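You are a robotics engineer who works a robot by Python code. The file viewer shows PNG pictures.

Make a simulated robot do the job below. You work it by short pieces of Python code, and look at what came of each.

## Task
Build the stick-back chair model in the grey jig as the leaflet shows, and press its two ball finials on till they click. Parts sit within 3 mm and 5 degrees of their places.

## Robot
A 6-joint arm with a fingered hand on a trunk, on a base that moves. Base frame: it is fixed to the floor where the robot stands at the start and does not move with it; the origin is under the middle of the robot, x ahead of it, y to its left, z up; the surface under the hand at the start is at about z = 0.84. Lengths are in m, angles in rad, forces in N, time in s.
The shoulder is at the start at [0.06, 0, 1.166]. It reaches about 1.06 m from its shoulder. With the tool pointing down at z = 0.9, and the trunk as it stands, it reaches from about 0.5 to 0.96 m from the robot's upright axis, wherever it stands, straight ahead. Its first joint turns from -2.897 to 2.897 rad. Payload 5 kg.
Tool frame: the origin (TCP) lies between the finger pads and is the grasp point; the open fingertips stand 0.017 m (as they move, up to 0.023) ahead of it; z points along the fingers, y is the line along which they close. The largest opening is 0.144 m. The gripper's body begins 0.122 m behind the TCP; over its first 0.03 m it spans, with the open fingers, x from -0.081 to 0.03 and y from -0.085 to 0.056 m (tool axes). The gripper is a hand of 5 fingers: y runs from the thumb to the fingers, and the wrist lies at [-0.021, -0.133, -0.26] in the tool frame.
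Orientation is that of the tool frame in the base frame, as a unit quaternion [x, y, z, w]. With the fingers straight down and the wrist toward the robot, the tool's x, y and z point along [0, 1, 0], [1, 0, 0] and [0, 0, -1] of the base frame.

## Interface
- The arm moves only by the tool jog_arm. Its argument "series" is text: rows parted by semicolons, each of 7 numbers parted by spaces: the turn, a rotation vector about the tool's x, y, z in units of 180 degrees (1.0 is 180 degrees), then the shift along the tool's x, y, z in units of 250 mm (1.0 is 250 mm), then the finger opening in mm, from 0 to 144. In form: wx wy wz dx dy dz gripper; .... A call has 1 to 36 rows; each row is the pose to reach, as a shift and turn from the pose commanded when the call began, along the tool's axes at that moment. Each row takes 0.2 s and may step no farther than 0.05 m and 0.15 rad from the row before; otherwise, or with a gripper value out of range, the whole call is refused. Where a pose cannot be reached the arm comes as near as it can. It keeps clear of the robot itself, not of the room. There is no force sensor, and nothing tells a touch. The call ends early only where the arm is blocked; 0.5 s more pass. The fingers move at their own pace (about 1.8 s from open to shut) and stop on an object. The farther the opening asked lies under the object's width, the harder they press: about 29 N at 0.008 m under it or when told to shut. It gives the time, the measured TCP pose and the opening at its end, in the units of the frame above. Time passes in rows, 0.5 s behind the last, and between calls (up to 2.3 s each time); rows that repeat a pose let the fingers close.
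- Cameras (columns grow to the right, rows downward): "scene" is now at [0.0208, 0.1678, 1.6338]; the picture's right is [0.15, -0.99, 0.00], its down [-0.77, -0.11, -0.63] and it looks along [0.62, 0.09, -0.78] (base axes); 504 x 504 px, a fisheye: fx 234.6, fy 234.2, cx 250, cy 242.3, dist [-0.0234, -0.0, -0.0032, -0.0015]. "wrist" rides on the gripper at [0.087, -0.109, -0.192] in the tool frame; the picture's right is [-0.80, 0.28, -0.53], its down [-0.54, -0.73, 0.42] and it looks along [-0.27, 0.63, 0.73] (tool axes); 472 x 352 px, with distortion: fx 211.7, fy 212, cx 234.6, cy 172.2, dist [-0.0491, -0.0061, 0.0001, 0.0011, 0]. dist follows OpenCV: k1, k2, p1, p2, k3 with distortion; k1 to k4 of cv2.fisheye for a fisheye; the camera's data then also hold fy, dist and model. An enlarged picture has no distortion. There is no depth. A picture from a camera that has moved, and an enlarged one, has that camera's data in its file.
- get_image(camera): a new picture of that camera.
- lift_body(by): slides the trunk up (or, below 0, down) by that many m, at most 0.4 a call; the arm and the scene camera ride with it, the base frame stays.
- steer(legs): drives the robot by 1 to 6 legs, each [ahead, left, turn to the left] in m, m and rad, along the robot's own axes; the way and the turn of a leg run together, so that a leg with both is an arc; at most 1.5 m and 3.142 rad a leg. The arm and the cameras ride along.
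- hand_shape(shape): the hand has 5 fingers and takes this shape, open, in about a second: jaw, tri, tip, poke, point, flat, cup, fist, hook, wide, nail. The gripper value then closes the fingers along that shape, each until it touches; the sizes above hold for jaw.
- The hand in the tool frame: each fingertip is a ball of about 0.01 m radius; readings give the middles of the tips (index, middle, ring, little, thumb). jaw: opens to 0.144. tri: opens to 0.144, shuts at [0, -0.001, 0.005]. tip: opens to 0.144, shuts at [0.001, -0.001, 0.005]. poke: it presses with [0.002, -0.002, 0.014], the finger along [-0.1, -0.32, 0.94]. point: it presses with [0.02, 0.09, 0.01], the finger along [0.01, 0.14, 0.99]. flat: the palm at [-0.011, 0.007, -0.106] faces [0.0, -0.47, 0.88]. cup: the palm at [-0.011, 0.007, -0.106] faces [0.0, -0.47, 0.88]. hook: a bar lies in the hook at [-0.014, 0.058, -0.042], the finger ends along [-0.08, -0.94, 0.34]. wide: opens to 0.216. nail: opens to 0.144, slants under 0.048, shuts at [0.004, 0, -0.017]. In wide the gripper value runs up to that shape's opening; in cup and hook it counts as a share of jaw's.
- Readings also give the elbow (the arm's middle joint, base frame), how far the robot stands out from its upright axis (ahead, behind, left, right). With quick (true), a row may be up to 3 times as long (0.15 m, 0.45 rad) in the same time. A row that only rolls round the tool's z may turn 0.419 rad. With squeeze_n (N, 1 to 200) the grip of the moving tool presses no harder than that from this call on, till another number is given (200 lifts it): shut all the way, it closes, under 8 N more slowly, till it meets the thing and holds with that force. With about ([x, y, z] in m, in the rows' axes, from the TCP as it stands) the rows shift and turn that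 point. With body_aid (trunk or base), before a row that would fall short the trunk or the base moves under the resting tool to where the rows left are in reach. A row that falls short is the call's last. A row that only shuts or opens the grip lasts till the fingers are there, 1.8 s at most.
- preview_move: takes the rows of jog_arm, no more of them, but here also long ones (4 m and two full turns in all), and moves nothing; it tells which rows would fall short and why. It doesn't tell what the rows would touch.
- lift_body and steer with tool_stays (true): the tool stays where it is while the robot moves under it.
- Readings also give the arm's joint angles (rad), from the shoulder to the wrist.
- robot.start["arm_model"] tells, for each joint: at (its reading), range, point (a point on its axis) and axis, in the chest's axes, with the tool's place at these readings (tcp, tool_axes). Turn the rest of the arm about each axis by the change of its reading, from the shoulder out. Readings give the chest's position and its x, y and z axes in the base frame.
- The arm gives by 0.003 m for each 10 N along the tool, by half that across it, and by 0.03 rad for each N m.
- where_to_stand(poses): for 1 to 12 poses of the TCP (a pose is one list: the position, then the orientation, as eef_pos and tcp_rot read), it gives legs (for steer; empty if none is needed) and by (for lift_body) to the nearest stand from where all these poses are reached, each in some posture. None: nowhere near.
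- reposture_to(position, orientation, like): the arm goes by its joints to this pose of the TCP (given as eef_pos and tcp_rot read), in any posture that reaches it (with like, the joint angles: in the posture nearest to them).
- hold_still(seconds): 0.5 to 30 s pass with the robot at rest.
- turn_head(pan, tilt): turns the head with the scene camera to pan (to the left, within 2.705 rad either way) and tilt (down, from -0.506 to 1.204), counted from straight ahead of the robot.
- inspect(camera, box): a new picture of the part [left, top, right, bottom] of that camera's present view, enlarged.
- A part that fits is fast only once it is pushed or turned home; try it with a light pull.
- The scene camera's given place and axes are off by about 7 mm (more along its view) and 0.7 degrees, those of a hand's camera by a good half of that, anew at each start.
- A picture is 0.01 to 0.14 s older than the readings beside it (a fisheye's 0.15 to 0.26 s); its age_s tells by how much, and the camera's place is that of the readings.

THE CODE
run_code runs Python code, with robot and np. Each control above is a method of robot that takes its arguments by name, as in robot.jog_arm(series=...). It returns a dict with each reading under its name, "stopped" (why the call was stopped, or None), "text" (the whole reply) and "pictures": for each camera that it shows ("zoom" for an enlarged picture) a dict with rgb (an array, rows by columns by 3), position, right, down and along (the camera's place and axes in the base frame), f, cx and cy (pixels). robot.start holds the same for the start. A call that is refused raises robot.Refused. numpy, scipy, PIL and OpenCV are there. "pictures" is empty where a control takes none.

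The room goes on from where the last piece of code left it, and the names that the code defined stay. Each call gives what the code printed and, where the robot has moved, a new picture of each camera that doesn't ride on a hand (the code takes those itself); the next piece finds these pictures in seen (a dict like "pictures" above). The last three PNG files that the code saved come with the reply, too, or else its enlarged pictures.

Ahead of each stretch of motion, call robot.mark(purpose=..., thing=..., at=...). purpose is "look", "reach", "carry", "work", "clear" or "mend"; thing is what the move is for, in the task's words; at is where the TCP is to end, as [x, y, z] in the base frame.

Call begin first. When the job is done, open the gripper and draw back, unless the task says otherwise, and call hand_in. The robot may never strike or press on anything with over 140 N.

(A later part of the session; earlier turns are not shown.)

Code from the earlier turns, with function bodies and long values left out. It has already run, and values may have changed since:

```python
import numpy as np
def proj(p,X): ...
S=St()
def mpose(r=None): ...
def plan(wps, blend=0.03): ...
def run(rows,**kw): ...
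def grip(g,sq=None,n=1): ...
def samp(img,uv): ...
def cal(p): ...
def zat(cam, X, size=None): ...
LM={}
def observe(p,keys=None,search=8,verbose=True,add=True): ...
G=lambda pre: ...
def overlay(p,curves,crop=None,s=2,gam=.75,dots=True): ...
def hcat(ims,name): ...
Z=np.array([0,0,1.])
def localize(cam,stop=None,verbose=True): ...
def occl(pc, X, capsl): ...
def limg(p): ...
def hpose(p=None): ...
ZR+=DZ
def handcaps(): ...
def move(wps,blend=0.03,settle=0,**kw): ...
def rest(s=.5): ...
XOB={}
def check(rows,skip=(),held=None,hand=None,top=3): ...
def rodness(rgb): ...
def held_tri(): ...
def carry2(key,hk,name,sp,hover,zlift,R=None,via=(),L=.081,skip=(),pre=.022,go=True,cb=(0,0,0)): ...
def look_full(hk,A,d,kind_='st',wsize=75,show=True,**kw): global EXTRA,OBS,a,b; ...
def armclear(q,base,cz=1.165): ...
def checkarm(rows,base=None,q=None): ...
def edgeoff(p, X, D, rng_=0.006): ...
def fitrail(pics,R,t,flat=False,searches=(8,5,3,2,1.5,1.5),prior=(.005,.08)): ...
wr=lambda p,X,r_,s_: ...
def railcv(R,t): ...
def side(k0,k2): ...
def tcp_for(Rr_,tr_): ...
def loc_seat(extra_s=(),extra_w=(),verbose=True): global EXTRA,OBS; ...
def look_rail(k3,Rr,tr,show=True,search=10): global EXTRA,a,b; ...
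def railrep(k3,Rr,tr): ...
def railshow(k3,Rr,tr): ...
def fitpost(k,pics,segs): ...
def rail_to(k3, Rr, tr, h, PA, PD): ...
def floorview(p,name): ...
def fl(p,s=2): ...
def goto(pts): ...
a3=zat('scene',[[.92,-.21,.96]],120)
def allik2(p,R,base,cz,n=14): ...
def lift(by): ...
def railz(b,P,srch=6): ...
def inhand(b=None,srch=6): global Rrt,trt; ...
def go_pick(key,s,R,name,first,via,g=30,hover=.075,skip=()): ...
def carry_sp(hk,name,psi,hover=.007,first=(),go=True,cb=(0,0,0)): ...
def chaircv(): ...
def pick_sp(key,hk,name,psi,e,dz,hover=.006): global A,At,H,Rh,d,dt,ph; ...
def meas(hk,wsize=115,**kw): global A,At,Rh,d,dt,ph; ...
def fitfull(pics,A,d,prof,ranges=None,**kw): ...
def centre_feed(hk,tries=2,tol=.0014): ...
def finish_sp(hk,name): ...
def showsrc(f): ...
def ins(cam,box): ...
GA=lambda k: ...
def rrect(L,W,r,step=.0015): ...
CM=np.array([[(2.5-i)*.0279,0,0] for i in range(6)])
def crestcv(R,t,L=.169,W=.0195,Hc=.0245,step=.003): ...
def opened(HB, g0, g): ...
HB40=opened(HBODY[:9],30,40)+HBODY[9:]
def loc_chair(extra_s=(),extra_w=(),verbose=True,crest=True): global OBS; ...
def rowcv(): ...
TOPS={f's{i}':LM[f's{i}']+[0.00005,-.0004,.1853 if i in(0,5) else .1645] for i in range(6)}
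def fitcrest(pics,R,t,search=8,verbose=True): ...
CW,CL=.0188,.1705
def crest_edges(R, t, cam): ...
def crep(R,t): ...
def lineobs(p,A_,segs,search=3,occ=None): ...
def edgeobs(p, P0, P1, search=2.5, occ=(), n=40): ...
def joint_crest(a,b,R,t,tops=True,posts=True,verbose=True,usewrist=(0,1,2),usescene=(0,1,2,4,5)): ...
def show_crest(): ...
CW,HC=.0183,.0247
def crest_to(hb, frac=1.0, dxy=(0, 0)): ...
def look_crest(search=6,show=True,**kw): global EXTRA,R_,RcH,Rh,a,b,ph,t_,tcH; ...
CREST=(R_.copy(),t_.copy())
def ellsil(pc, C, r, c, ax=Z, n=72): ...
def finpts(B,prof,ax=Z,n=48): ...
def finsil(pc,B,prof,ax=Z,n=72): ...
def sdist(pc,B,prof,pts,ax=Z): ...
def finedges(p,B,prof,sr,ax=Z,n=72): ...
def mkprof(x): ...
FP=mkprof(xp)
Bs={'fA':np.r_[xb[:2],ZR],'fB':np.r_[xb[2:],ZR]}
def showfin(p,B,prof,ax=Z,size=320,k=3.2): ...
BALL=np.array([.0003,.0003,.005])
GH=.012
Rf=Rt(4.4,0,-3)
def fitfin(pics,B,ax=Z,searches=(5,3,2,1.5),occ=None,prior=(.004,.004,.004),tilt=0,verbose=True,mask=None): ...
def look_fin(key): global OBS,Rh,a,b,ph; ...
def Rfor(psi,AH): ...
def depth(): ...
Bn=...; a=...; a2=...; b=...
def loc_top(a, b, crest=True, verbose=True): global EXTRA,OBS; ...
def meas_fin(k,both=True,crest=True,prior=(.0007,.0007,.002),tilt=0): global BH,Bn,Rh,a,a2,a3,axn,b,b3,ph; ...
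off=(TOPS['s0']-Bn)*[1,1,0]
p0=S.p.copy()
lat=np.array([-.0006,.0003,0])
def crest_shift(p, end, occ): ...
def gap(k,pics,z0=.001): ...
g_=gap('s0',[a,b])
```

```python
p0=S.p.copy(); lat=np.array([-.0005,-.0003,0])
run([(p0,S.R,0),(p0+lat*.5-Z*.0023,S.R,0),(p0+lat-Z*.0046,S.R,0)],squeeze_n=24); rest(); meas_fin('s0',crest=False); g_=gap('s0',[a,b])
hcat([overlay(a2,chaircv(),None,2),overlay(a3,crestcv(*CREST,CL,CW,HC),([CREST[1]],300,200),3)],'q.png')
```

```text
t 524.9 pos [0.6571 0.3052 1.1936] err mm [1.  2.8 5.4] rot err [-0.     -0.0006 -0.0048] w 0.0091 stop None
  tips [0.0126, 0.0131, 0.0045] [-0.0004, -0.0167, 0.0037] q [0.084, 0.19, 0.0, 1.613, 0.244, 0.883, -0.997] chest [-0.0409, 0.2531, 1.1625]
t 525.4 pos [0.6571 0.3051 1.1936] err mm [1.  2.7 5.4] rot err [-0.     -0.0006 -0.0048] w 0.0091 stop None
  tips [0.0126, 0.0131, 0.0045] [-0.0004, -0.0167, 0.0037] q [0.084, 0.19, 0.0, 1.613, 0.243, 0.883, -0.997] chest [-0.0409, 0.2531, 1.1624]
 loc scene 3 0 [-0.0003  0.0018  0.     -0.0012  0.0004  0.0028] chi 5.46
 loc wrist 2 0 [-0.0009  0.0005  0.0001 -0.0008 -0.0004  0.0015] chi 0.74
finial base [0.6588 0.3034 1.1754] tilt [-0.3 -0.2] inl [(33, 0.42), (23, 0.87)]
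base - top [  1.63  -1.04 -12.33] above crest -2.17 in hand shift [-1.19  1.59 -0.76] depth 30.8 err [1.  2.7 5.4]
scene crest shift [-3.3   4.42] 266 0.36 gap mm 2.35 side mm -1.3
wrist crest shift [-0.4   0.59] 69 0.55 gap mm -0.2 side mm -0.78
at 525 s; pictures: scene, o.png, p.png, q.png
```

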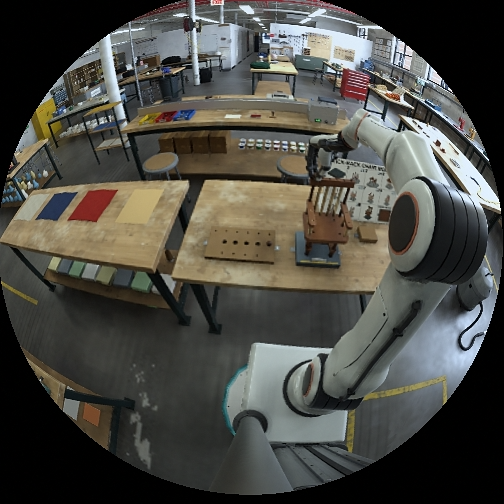

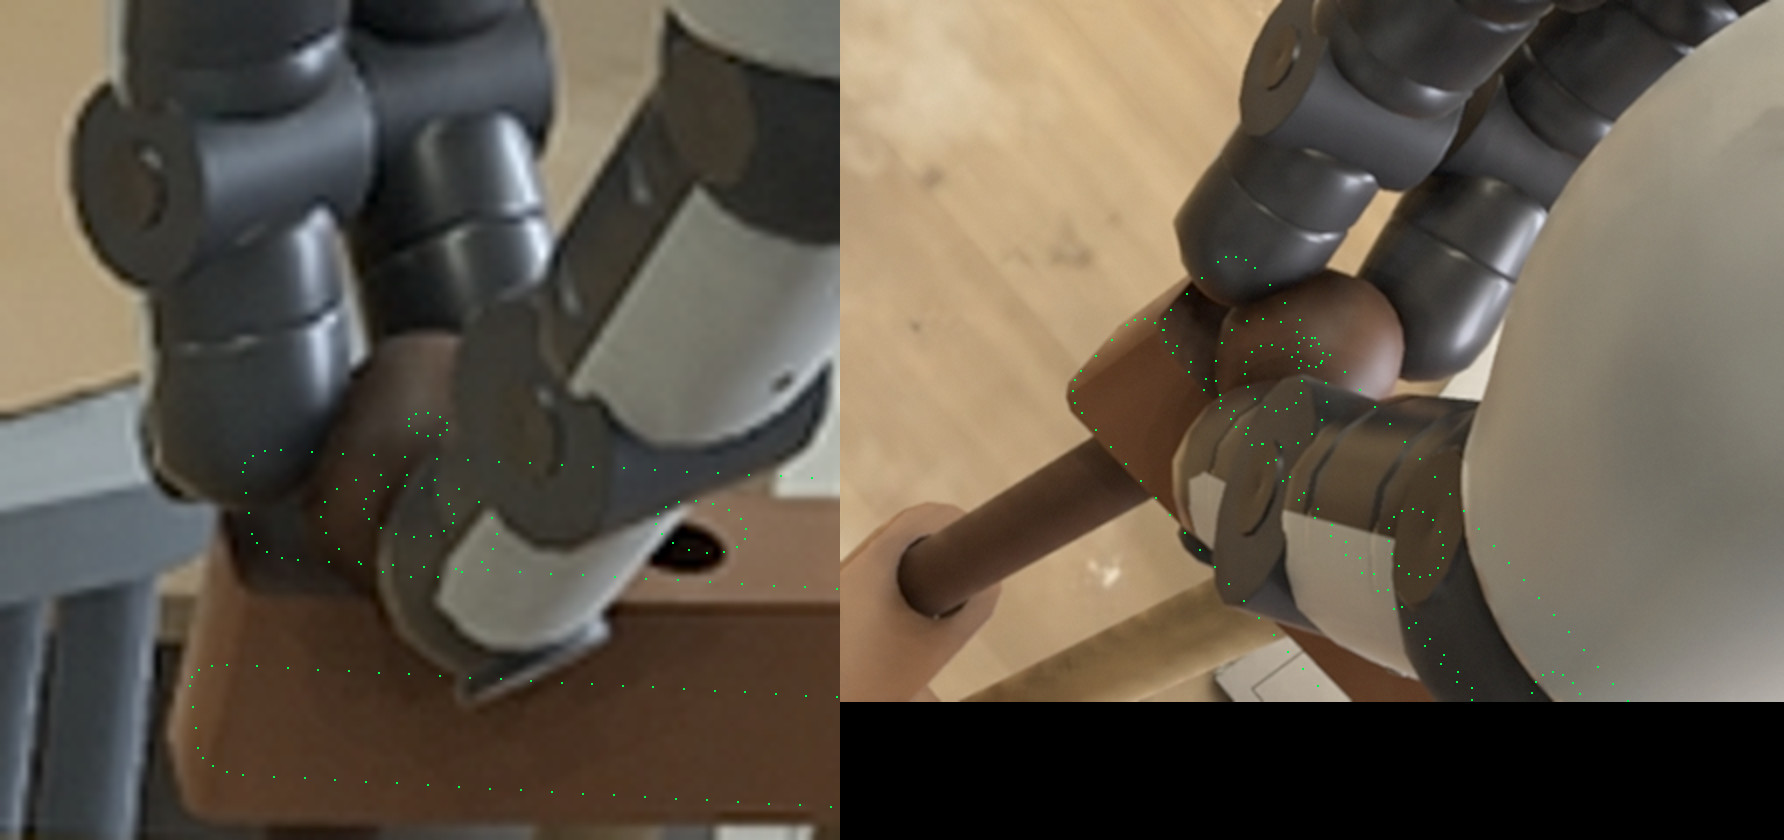

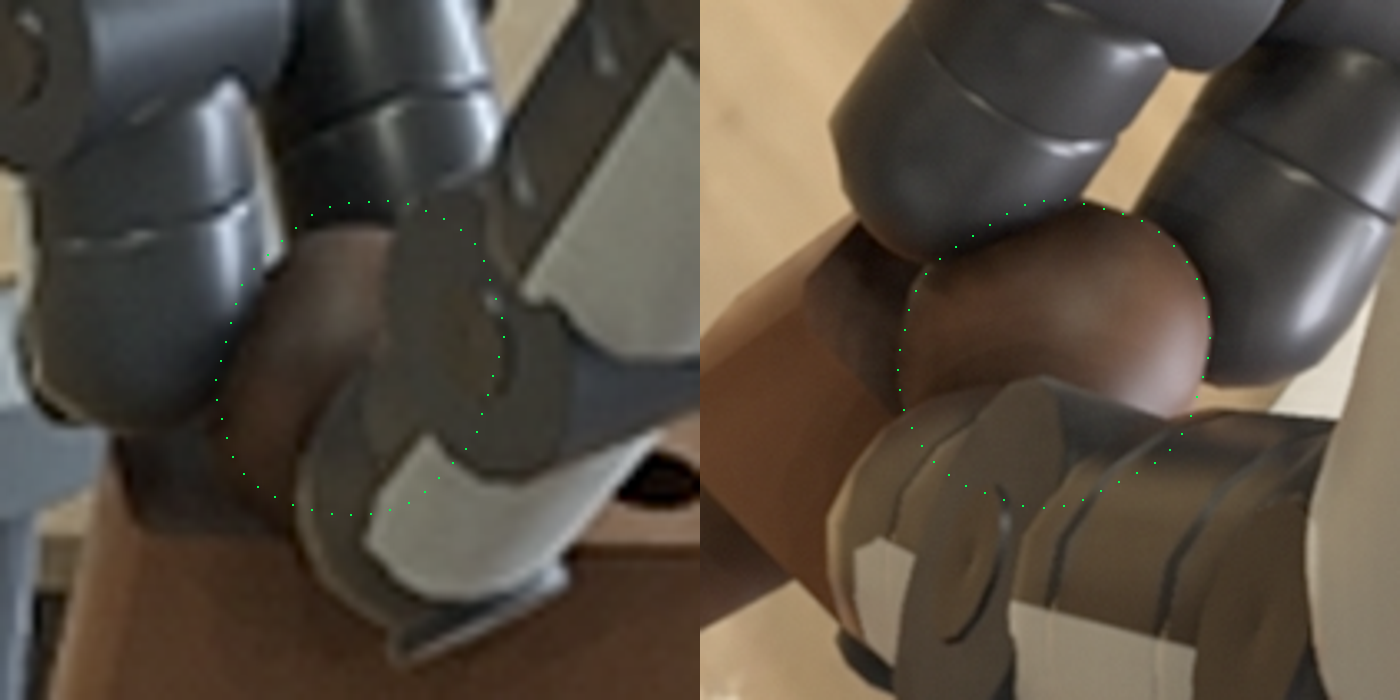

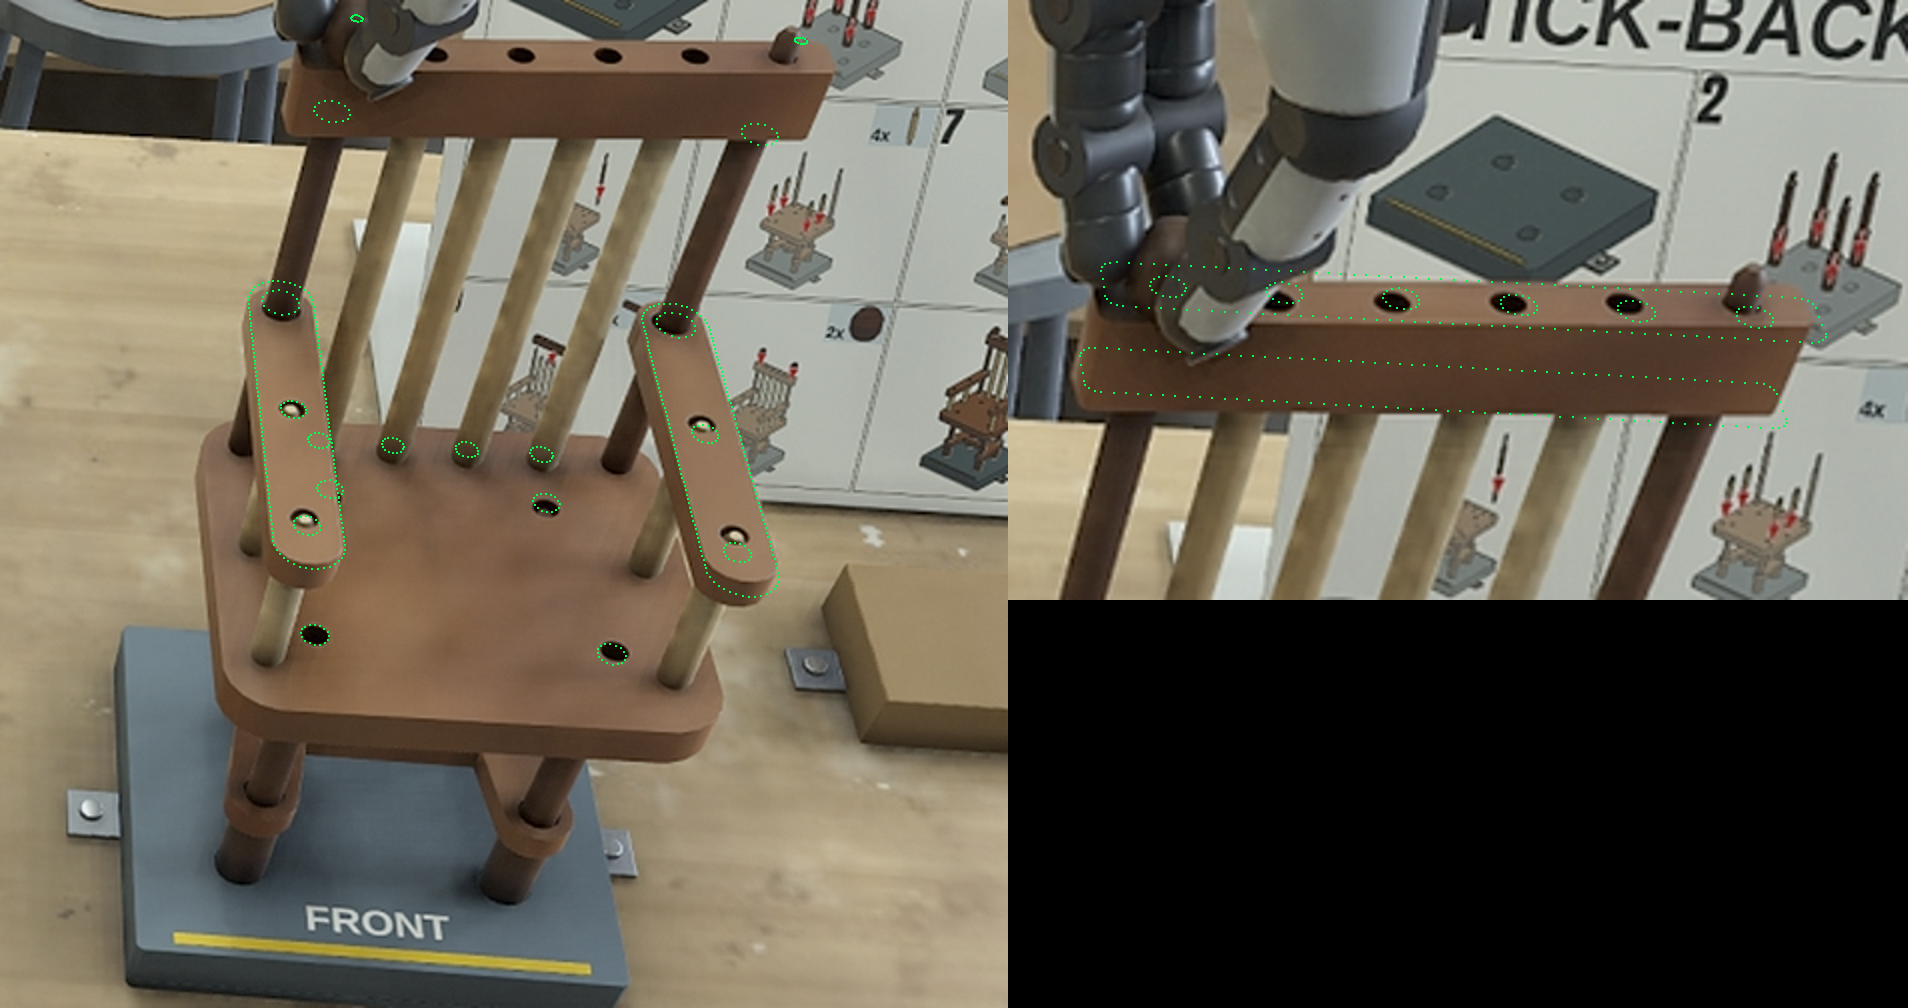

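```python
p0=S.p.copy()
run([(p0+Z*z,S.R,0) for z in (.0015,.003,.0045,.006,.0074)],squeeze_n=10); rest(); meas_fin('s0',crest=False); g_=gap('s0',[a,b])
hcat([overlay(a2,chaircv(),None,2),overlay(a3,crestcv(*CREST,CL,CW,HC),([CREST[1]],300,200),3)],'q.png')
```

```text
t 526.9 pos [0.6555 0.3048 1.1964] err mm [-0.6  2.4  0.8] rot err [ 0.0004  0.0038 -0.003 ] w 0.009 stop None
  tips [0.0126, 0.0131, 0.0045] [-0.0002, -0.0192, 0.0041] q [0.084, 0.188, 0.0, 1.606, 0.232, 0.897, -0.993] chest [-0.0404, 0.2531, 1.1624]
t 527.4 pos [0.6556 0.3049 1.1966] err mm [-0.5  2.5  1. ] rot err [ 0.0015  0.0055 -0.0046] w 0.009 stop None
  tips [0.0126, 0.0131, 0.0045] [-0.0002, -0.0192, 0.0041] q [0.084, 0.188, 0.0, 1.606, 0.232, 0.897, -0.993] chest [-0.0404, 0.2531, 1.1624]
 loc scene 3 0 [ 0.0006  0.0001  0.0002 -0.      0.0005  0.0003] chi 0.33
 loc wrist 2 0 [-0.0009 -0.0001 -0.0003 -0.0001 -0.0008  0.0001] chi 0.19
finial base [0.6578 0.3039 1.1788] tilt [-0.  -0.2] inl [(35, 0.6), (25, 1.0)]
base - top [ 0.64 -0.59 -8.88] above crest 1.29 in hand shift [-0.92  1.53 -0.01] depth 33.3 err [-0.5  2.5  1. ]
scene crest shift [0.5  0.91] 256 0.89 gap mm 0.75 side mm -0.69
wrist crest shift [0.19 0.12] 62 0.69 gap mm 0.99 side mm -0.36
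at 527 s; pictures: scene, o.png, p.png, q.png
```

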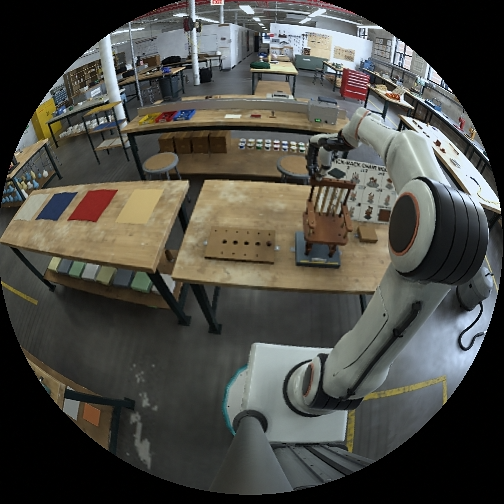

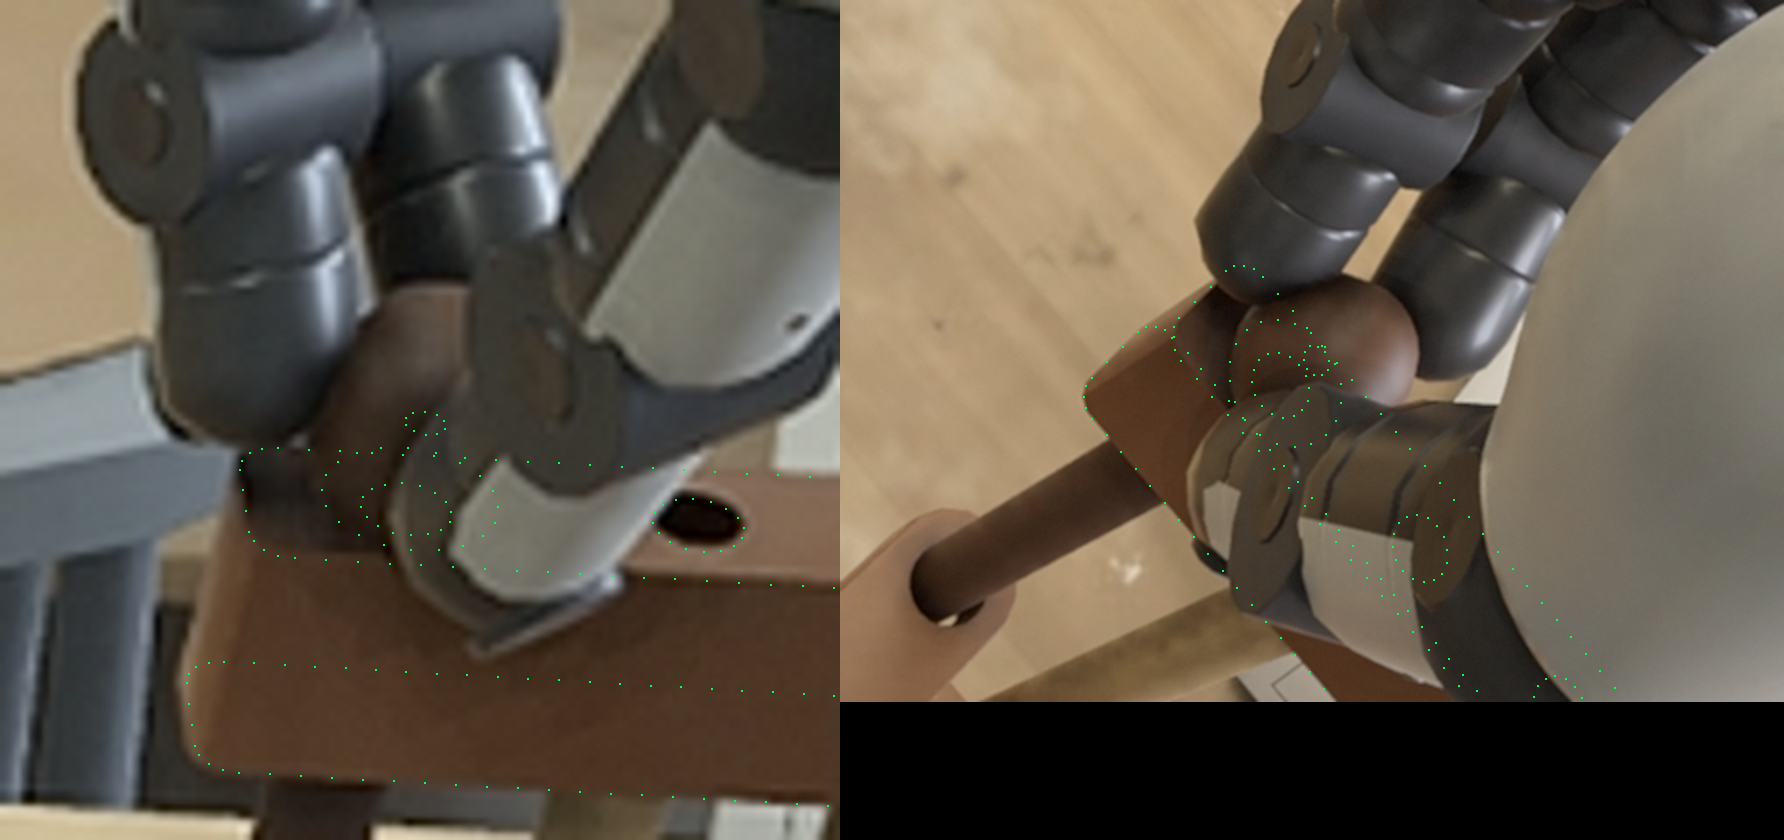

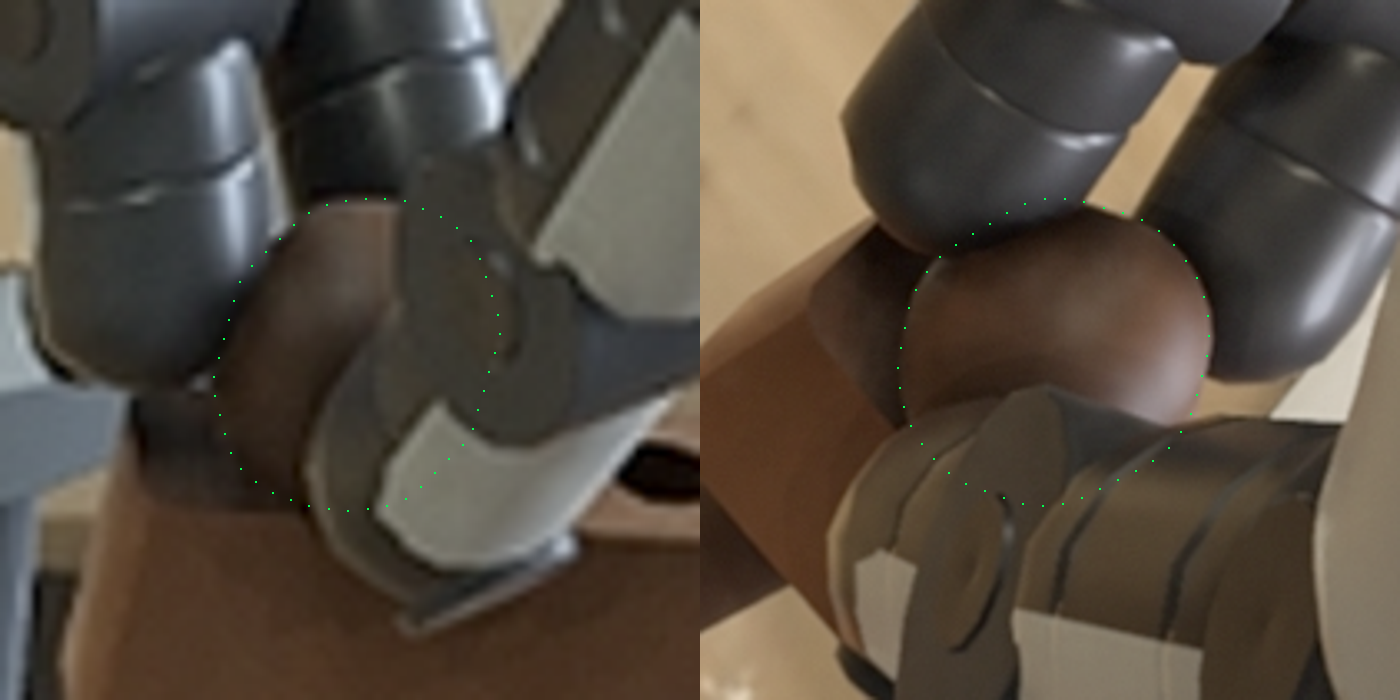

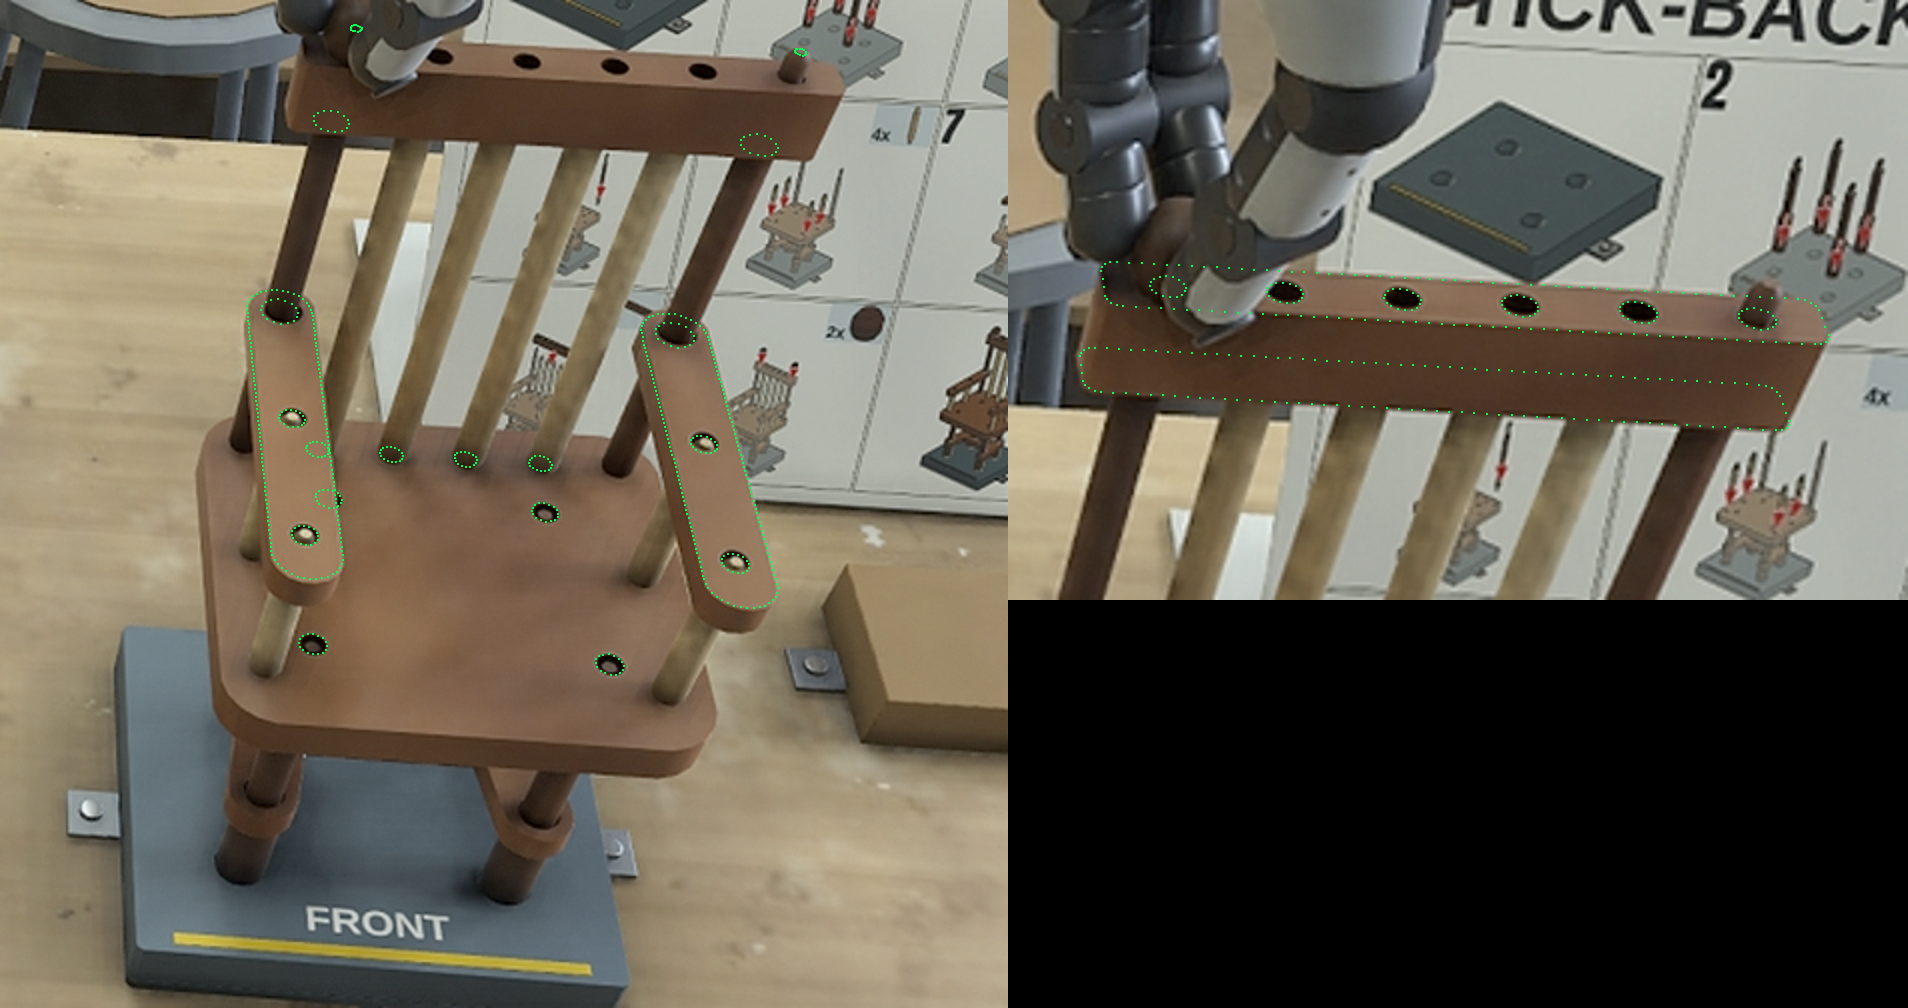

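```python
a_n,a2_n,a3_n,b_n=a,a2,a3,b
p0=S.p.copy(); run([(p0+Z*z,S.R,0) for z in (.0018,.0035)]); rest(); meas_fin('s0',crest=False)
def pair(p1,p2,X,w,h,s): 
    return [overlay(p,crestcv(*CREST,CL,CW,HC)+chaircv(),(X,w,h),s) for p in (p1,p2)]
hcat(pair(a3_n,a3,[CREST[1]+[0,.03,-.01]],160,120,6),'q.png'); hcat(pair(a2_n,a2,[LM['s0']+Z*.03],120,160,6),'p.png')
```

```text
t 528.0 pos [0.6558 0.3041 1.2007] err mm [-0.3  1.7  1.6] rot err [ 0.0004  0.0038 -0.0047] w 0.009 stop None
  tips [0.0126, 0.0131, 0.0045] [-0.0002, -0.0192, 0.0041] q [0.082, 0.185, 0.0, 1.6, 0.227, 0.904, -0.99] chest [-0.0404, 0.2531, 1.1624]
t 528.5 pos [0.6559 0.3042 1.2006] err mm [-0.2  1.8  1.5] rot err [ 0.0004  0.0038 -0.0047] w 0.009 stop None
  tips [0.0126, 0.0131, 0.0045] [-0.0002, -0.0192, 0.0041] q [0.082, 0.187, 0.0, 1.6, 0.227, 0.904, -0.99] chest [-0.0404, 0.2531, 1.1624]
 loc scene 3 0 [0.0006 0.0001 0.0002 0.     0.0005 0.0005] chi 0.36
 loc wrist 2 0 [-0.0009  0.0001 -0.0002 -0.     -0.001  -0.0001] chi 0.28
finial base [0.658  0.3042 1.1815] tilt [ 0.  -0.2] inl [(38, 0.58), (27, 1.0)]
base - top [ 0.88 -0.24 -6.16] above crest 4.01 in hand shift [-1.03  1.82  0.39] depth 33.3 err [-0.2  1.8  1.5]
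at 529 s; pictures: scene, o.png, q.png, p.png
```

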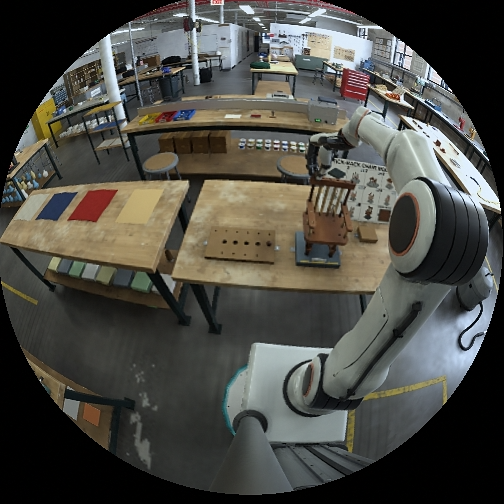

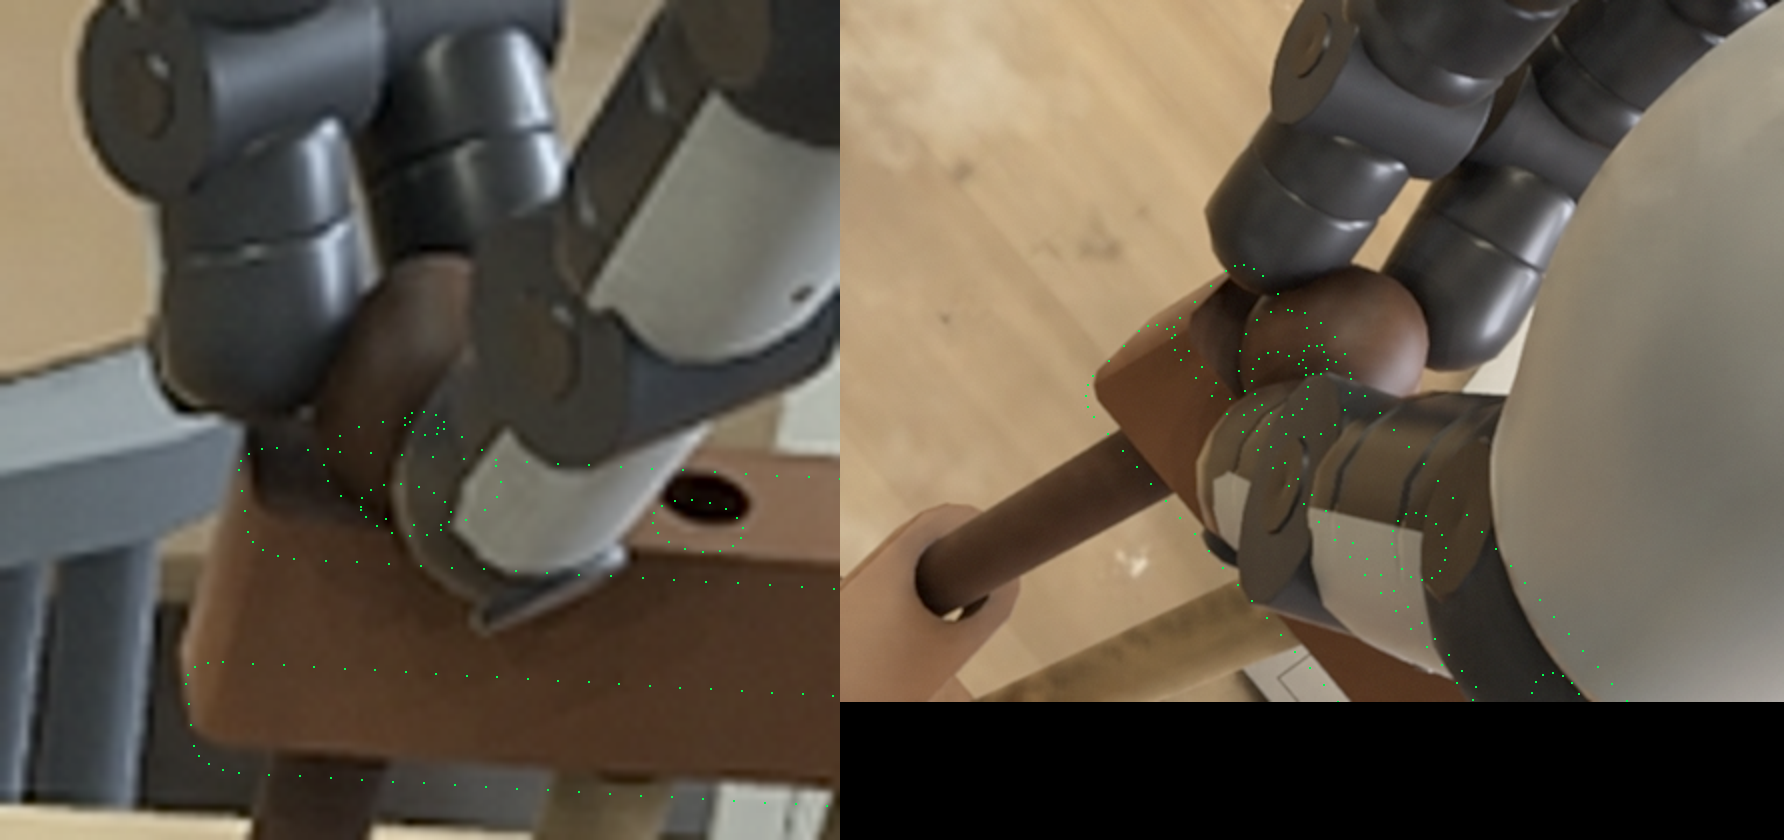

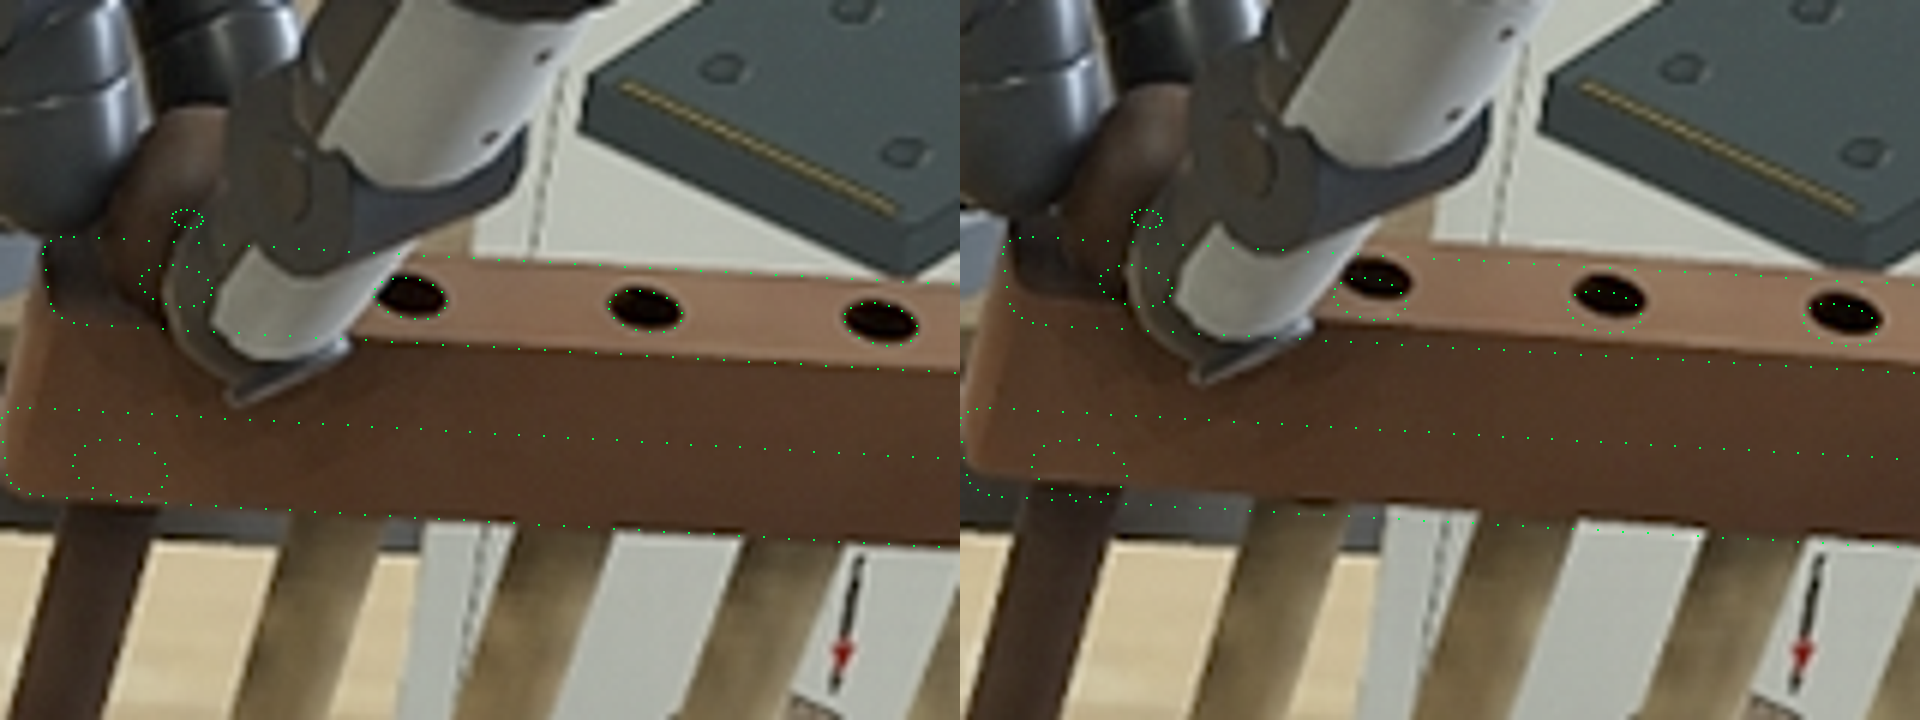

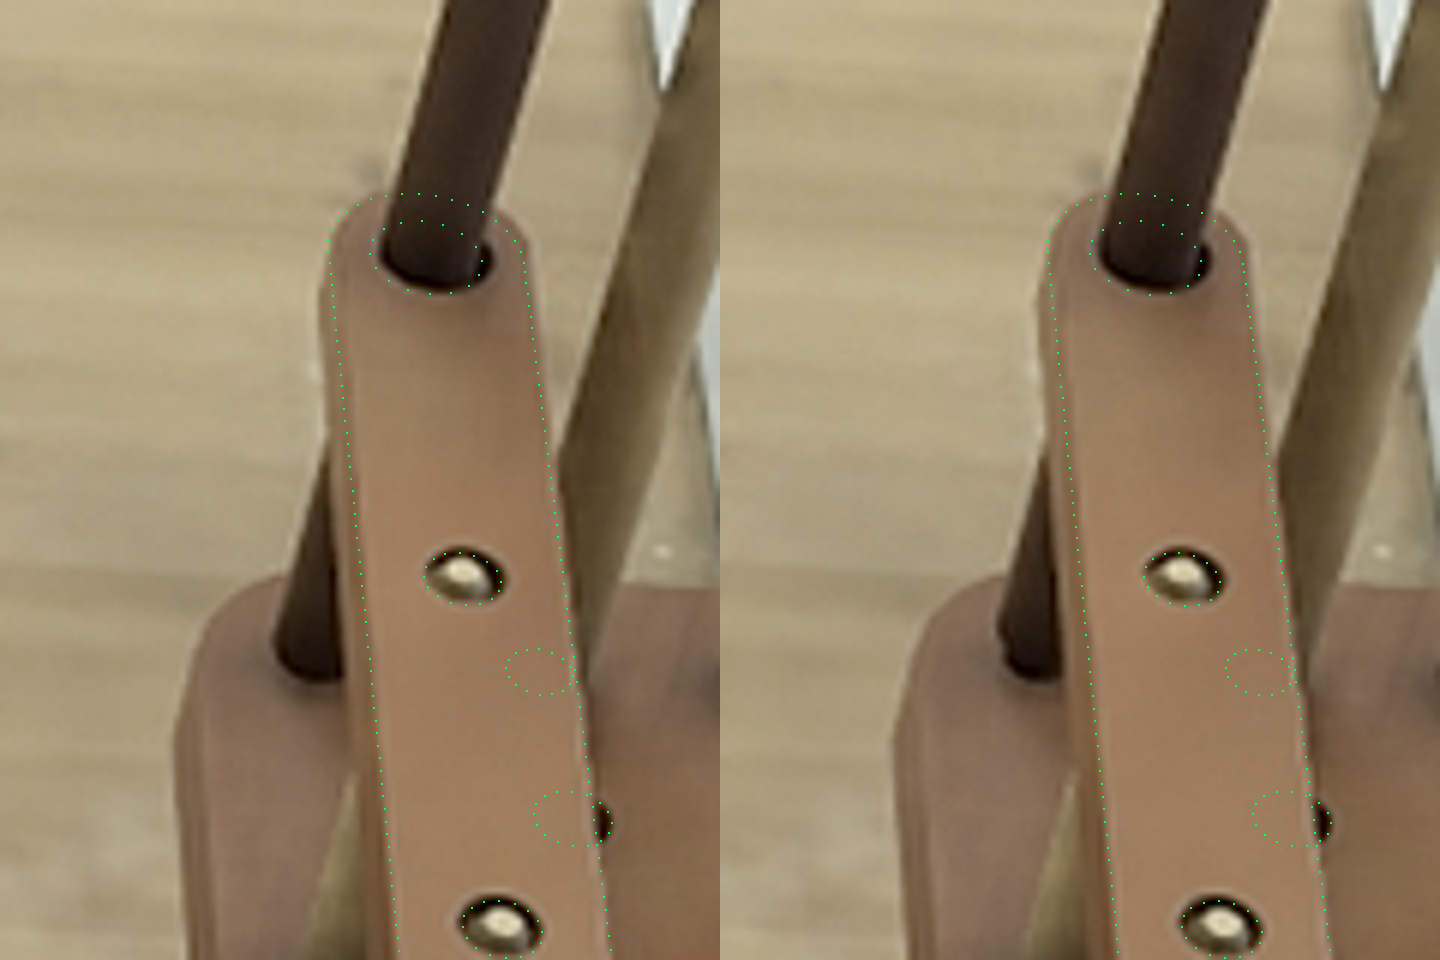

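```python
p0=S.p.copy(); run([(p0-Z*z,S.R,0) for z in (.002,.0043)])
robot.mark(purpose='clear',thing='first ball finial',at=list(S.p+Z*.04)); grip(36,n=1)
S.p=mpose()[0]+np.array([.0009,-.0012,-.0019])
HL=CM[0]@CREST[0].T+CREST[1]; HR=CM[5]@CREST[0].T+CREST[1]
XOB['finL']=(HL+Z*.009,HL+Z*.0125,.0107)
tgt=Bs['fA']+Z*GH-Rf@BALL
wp=[dict(p=S.p+Z*.028,v=.016,b=.008),dict(p=S.p+[-.008,.03,.042],v=.03,b=.02),dict(p=[.605,.432,1.17],R=Rf,g=38,v=.045,b=.07),dict(p=tgt+Z*.07,v=.045,b=0),dict(p=tgt+Z*.016,v=.02)]
rows=plan(wp); c=check(rows,hand=HB40,top=4); ca=checkarm(rows)
if c>.0015 and ca>.01:
    robot.mark(purpose='reach',thing='second ball finial',at=list(tgt)); run(rows); rest(); B,e=look_fin('fA')
```

```text
t 529.2 pos [0.6569 0.3052 1.1961] err mm [0.8 2.8 1.3] rot err [ 0.0015  0.0055 -0.0046] w 0.0091 stop None
  tips [0.0126, 0.0131, 0.0045] [-0.0002, -0.0192, 0.0041] q [0.084, 0.19, 0.0, 1.606, 0.234, 0.895, -0.993] chest [-0.0404, 0.253, 1.1624]
t 531.0 pos [0.6569 0.3051 1.1959] err mm [0.8 2.7 1.1] rot err [ 0.0015  0.0055 -0.0046] w 0.034 stop None
  tips [0.0136, 0.0283, 0.0056] [-0.0001, -0.03, 0.0048] q [0.084, 0.19, 0.0, 1.606, 0.234, 0.895, -0.993] chest [-0.0404, 0.2531, 1.1624]
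clearance mm (row,part): [('finL', 8, 0, 0), ('crest', 15, 0, 0), ('postLt', 17, 0, 0), ('spAt', 28, 0, 0)] rows 15
arm clearance (0.057, 'railL', 3, 15) ik err 0.0 max step 0.42 j4 1.55 2.1 min|j6| 0.2 end [-0.33  0.45  0.    2.1  -2.09  0.22  2.19]
t 535.1 pos [0.5871 0.4409 0.8959] err mm [-0.4  0.8  2.9] rot err [-0.002   0.0013 -0.0032] w 0.035 stop None
  tips [0.0136, 0.0283, 0.0056] [-0.0001, -0.03, 0.0048] q [-0.332, 0.44, 0.0, 2.103, -2.03, 0.225, 2.136] chest [-0.0404, 0.2536, 1.1624]
t 535.6 pos [0.5871 0.4408 0.8959] err mm [-0.4  0.7  2.9] rot err [-0.0048  0.0012 -0.0033] w 0.035 stop None
  tips [0.0136, 0.0283, 0.0056] [-0.0001, -0.03, 0.0048] q [-0.332, 0.44, 0.0, 2.103, -2.028, 0.225, 2.136] chest [-0.0392, 0.2533, 1.1625]
scene 535.6 r0(-1.7,-0.8;21.2) r1(-1.8,-0.8;21.1) r2(-1.9,-0.9;21.2) r3(-1.8,-0.9;21.1)
wrist 535.6 r0(-2.1,-1.3;21.0) r1(-2.5,-1.7;21.0) r2(-2.9,-2.2;21.0) r3(-3.3,-2.7;21.0)
 loc scene 4 0 [ 0.0004  0.0002  0.0001 -0.0004  0.0009 -0.0004] rms 0.04 max 0.06
 loc wrist 4 0 [ 0.0008  0.0009  0.0009  0.0001  0.0008 -0.0016] rms 0.06 max 0.1
finial base [0.588  0.4401 0.86  ] tilt [-0.  0.] inl [(51, 1.0)]
vs before mm [-0.03 -0.31 -0.02] ball - pinch mm [  0.09   0.55 -16.83]
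at 536 s; pictures: scene, o.png
```

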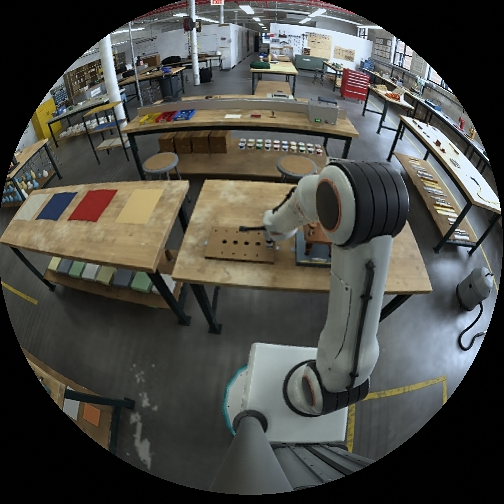

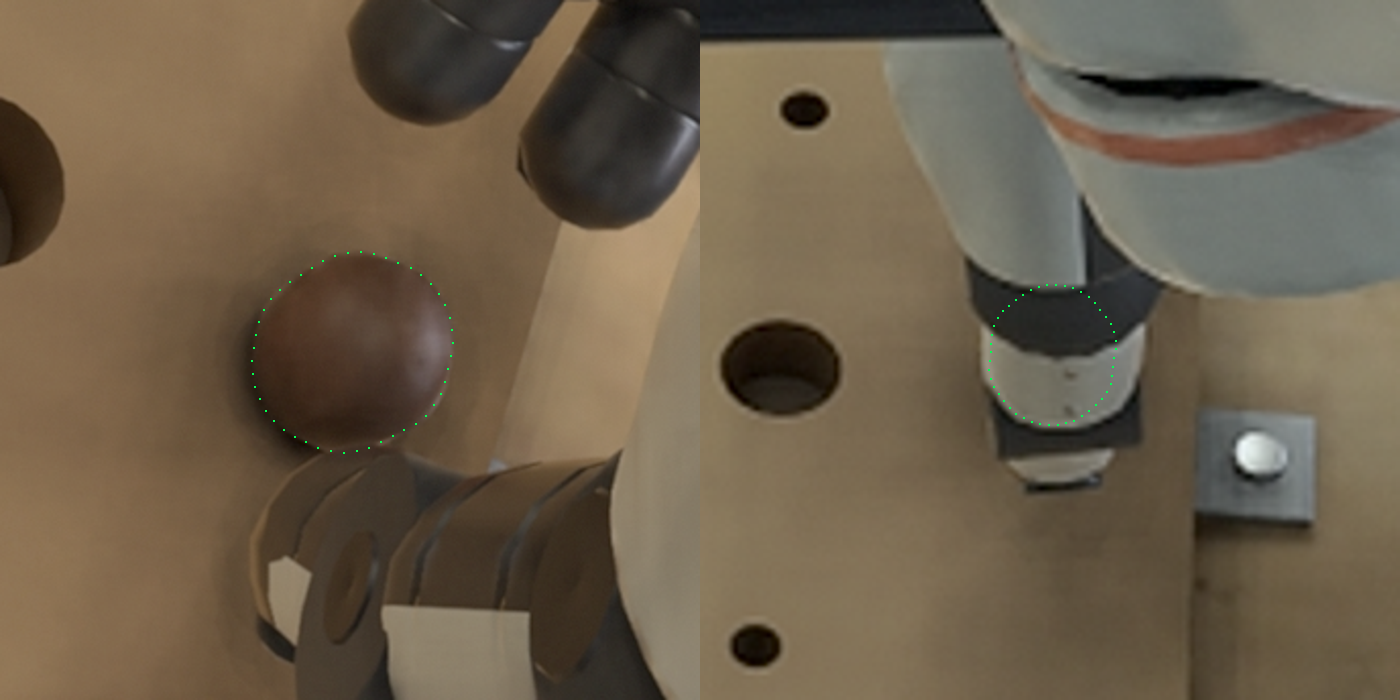

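```python
Bs['fA']=B*[1,1,0]+Z*ZR
move([dict(p=S.p+e*[.8,.8,1]-Z*.001,v=.007)])
grip(0,sq=5,n=3); t_=np.array(S.last['fingertips']); print(t_[[0,1,4]],'depth',depth())
st=S.last['time']; b2=zat('wrist',G('r'),220); observe(b2,['r0','r1','r2','r3'],search=9); localize('wrist'); ph,Rh=hpose()
b=zat('wrist',[B+Z*.012],79); B2,ax2=fitfin([b],B,prior=(.003,.003,.0005),tilt=.2); B2,_=fitfin([b],B2*[1,1,0]+Z*ZR,prior=(.003,.003,.0001))
TP=t_[[0,1,4]]@Rh.T+ph; print('tips rel. ball base mm',((TP-B2)*1000).round(1),np.linalg.norm((TP-B2)[:,:2],axis=1)*1000)
hcat([showfin(b,B2,FP,Z,size=800,k=4.5)],'o.png')
```

```text
t 536.6 pos [0.588  0.4405 0.8799] err mm [ 0.4 -0.   4.7] rot err [-0.0051  0.0069 -0.0019] w 0.0355 stop None
  tips [0.0136, 0.0283, 0.0056] [-0.0001, -0.03, 0.0048] q [-0.33, 0.478, 0.0, 2.098, -2.178, 0.239, 2.279] chest [-0.0397, 0.2532, 1.1627]
t 538.7 pos [0.5876 0.4405 0.8797] err mm [-0.  -0.   4.5] rot err [-0.0051  0.0069 -0.0019] w 0.0088 stop None
  tips [0.012, 0.0153, 0.0062] [0.0003, -0.0202, 0.0052] q [-0.33, 0.478, 0.0, 2.1, -2.178, 0.239, 2.281] chest [-0.0397, 0.2532, 1.1625]
[[ 0.012   0.0153  0.0062]
 [-0.0121  0.0139  0.0064]
 [ 0.0003 -0.0202  0.0052]] depth 34.8
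wrist 538.7 r0(-2.7,0.9;21.1) r1(-3.4,0.5;21.1) r2(-4.2,-0.0;21.2) r3(-5.0,-0.6;21.2)
 loc wrist 4 0 [ 0.001  -0.0002  0.0014  0.0005  0.0012 -0.0012] rms 0.07 max 0.15
finial base [0.5871 0.4403 0.86  ] tilt [-3.6 -1.7] inl [(36, 1.0)]
finial base [0.5863 0.4401 0.8601] tilt [-0. -0.] inl [(35, 1.0)]
tips rel. ball base mm [[ 14.8  12.5  12.3]
 [ 15.2 -11.7  12.1]
 [-19.8  -1.9  11.5]] [19.3127 19.1425 19.8646]
at 539 s; pictures: scene, o.png
```

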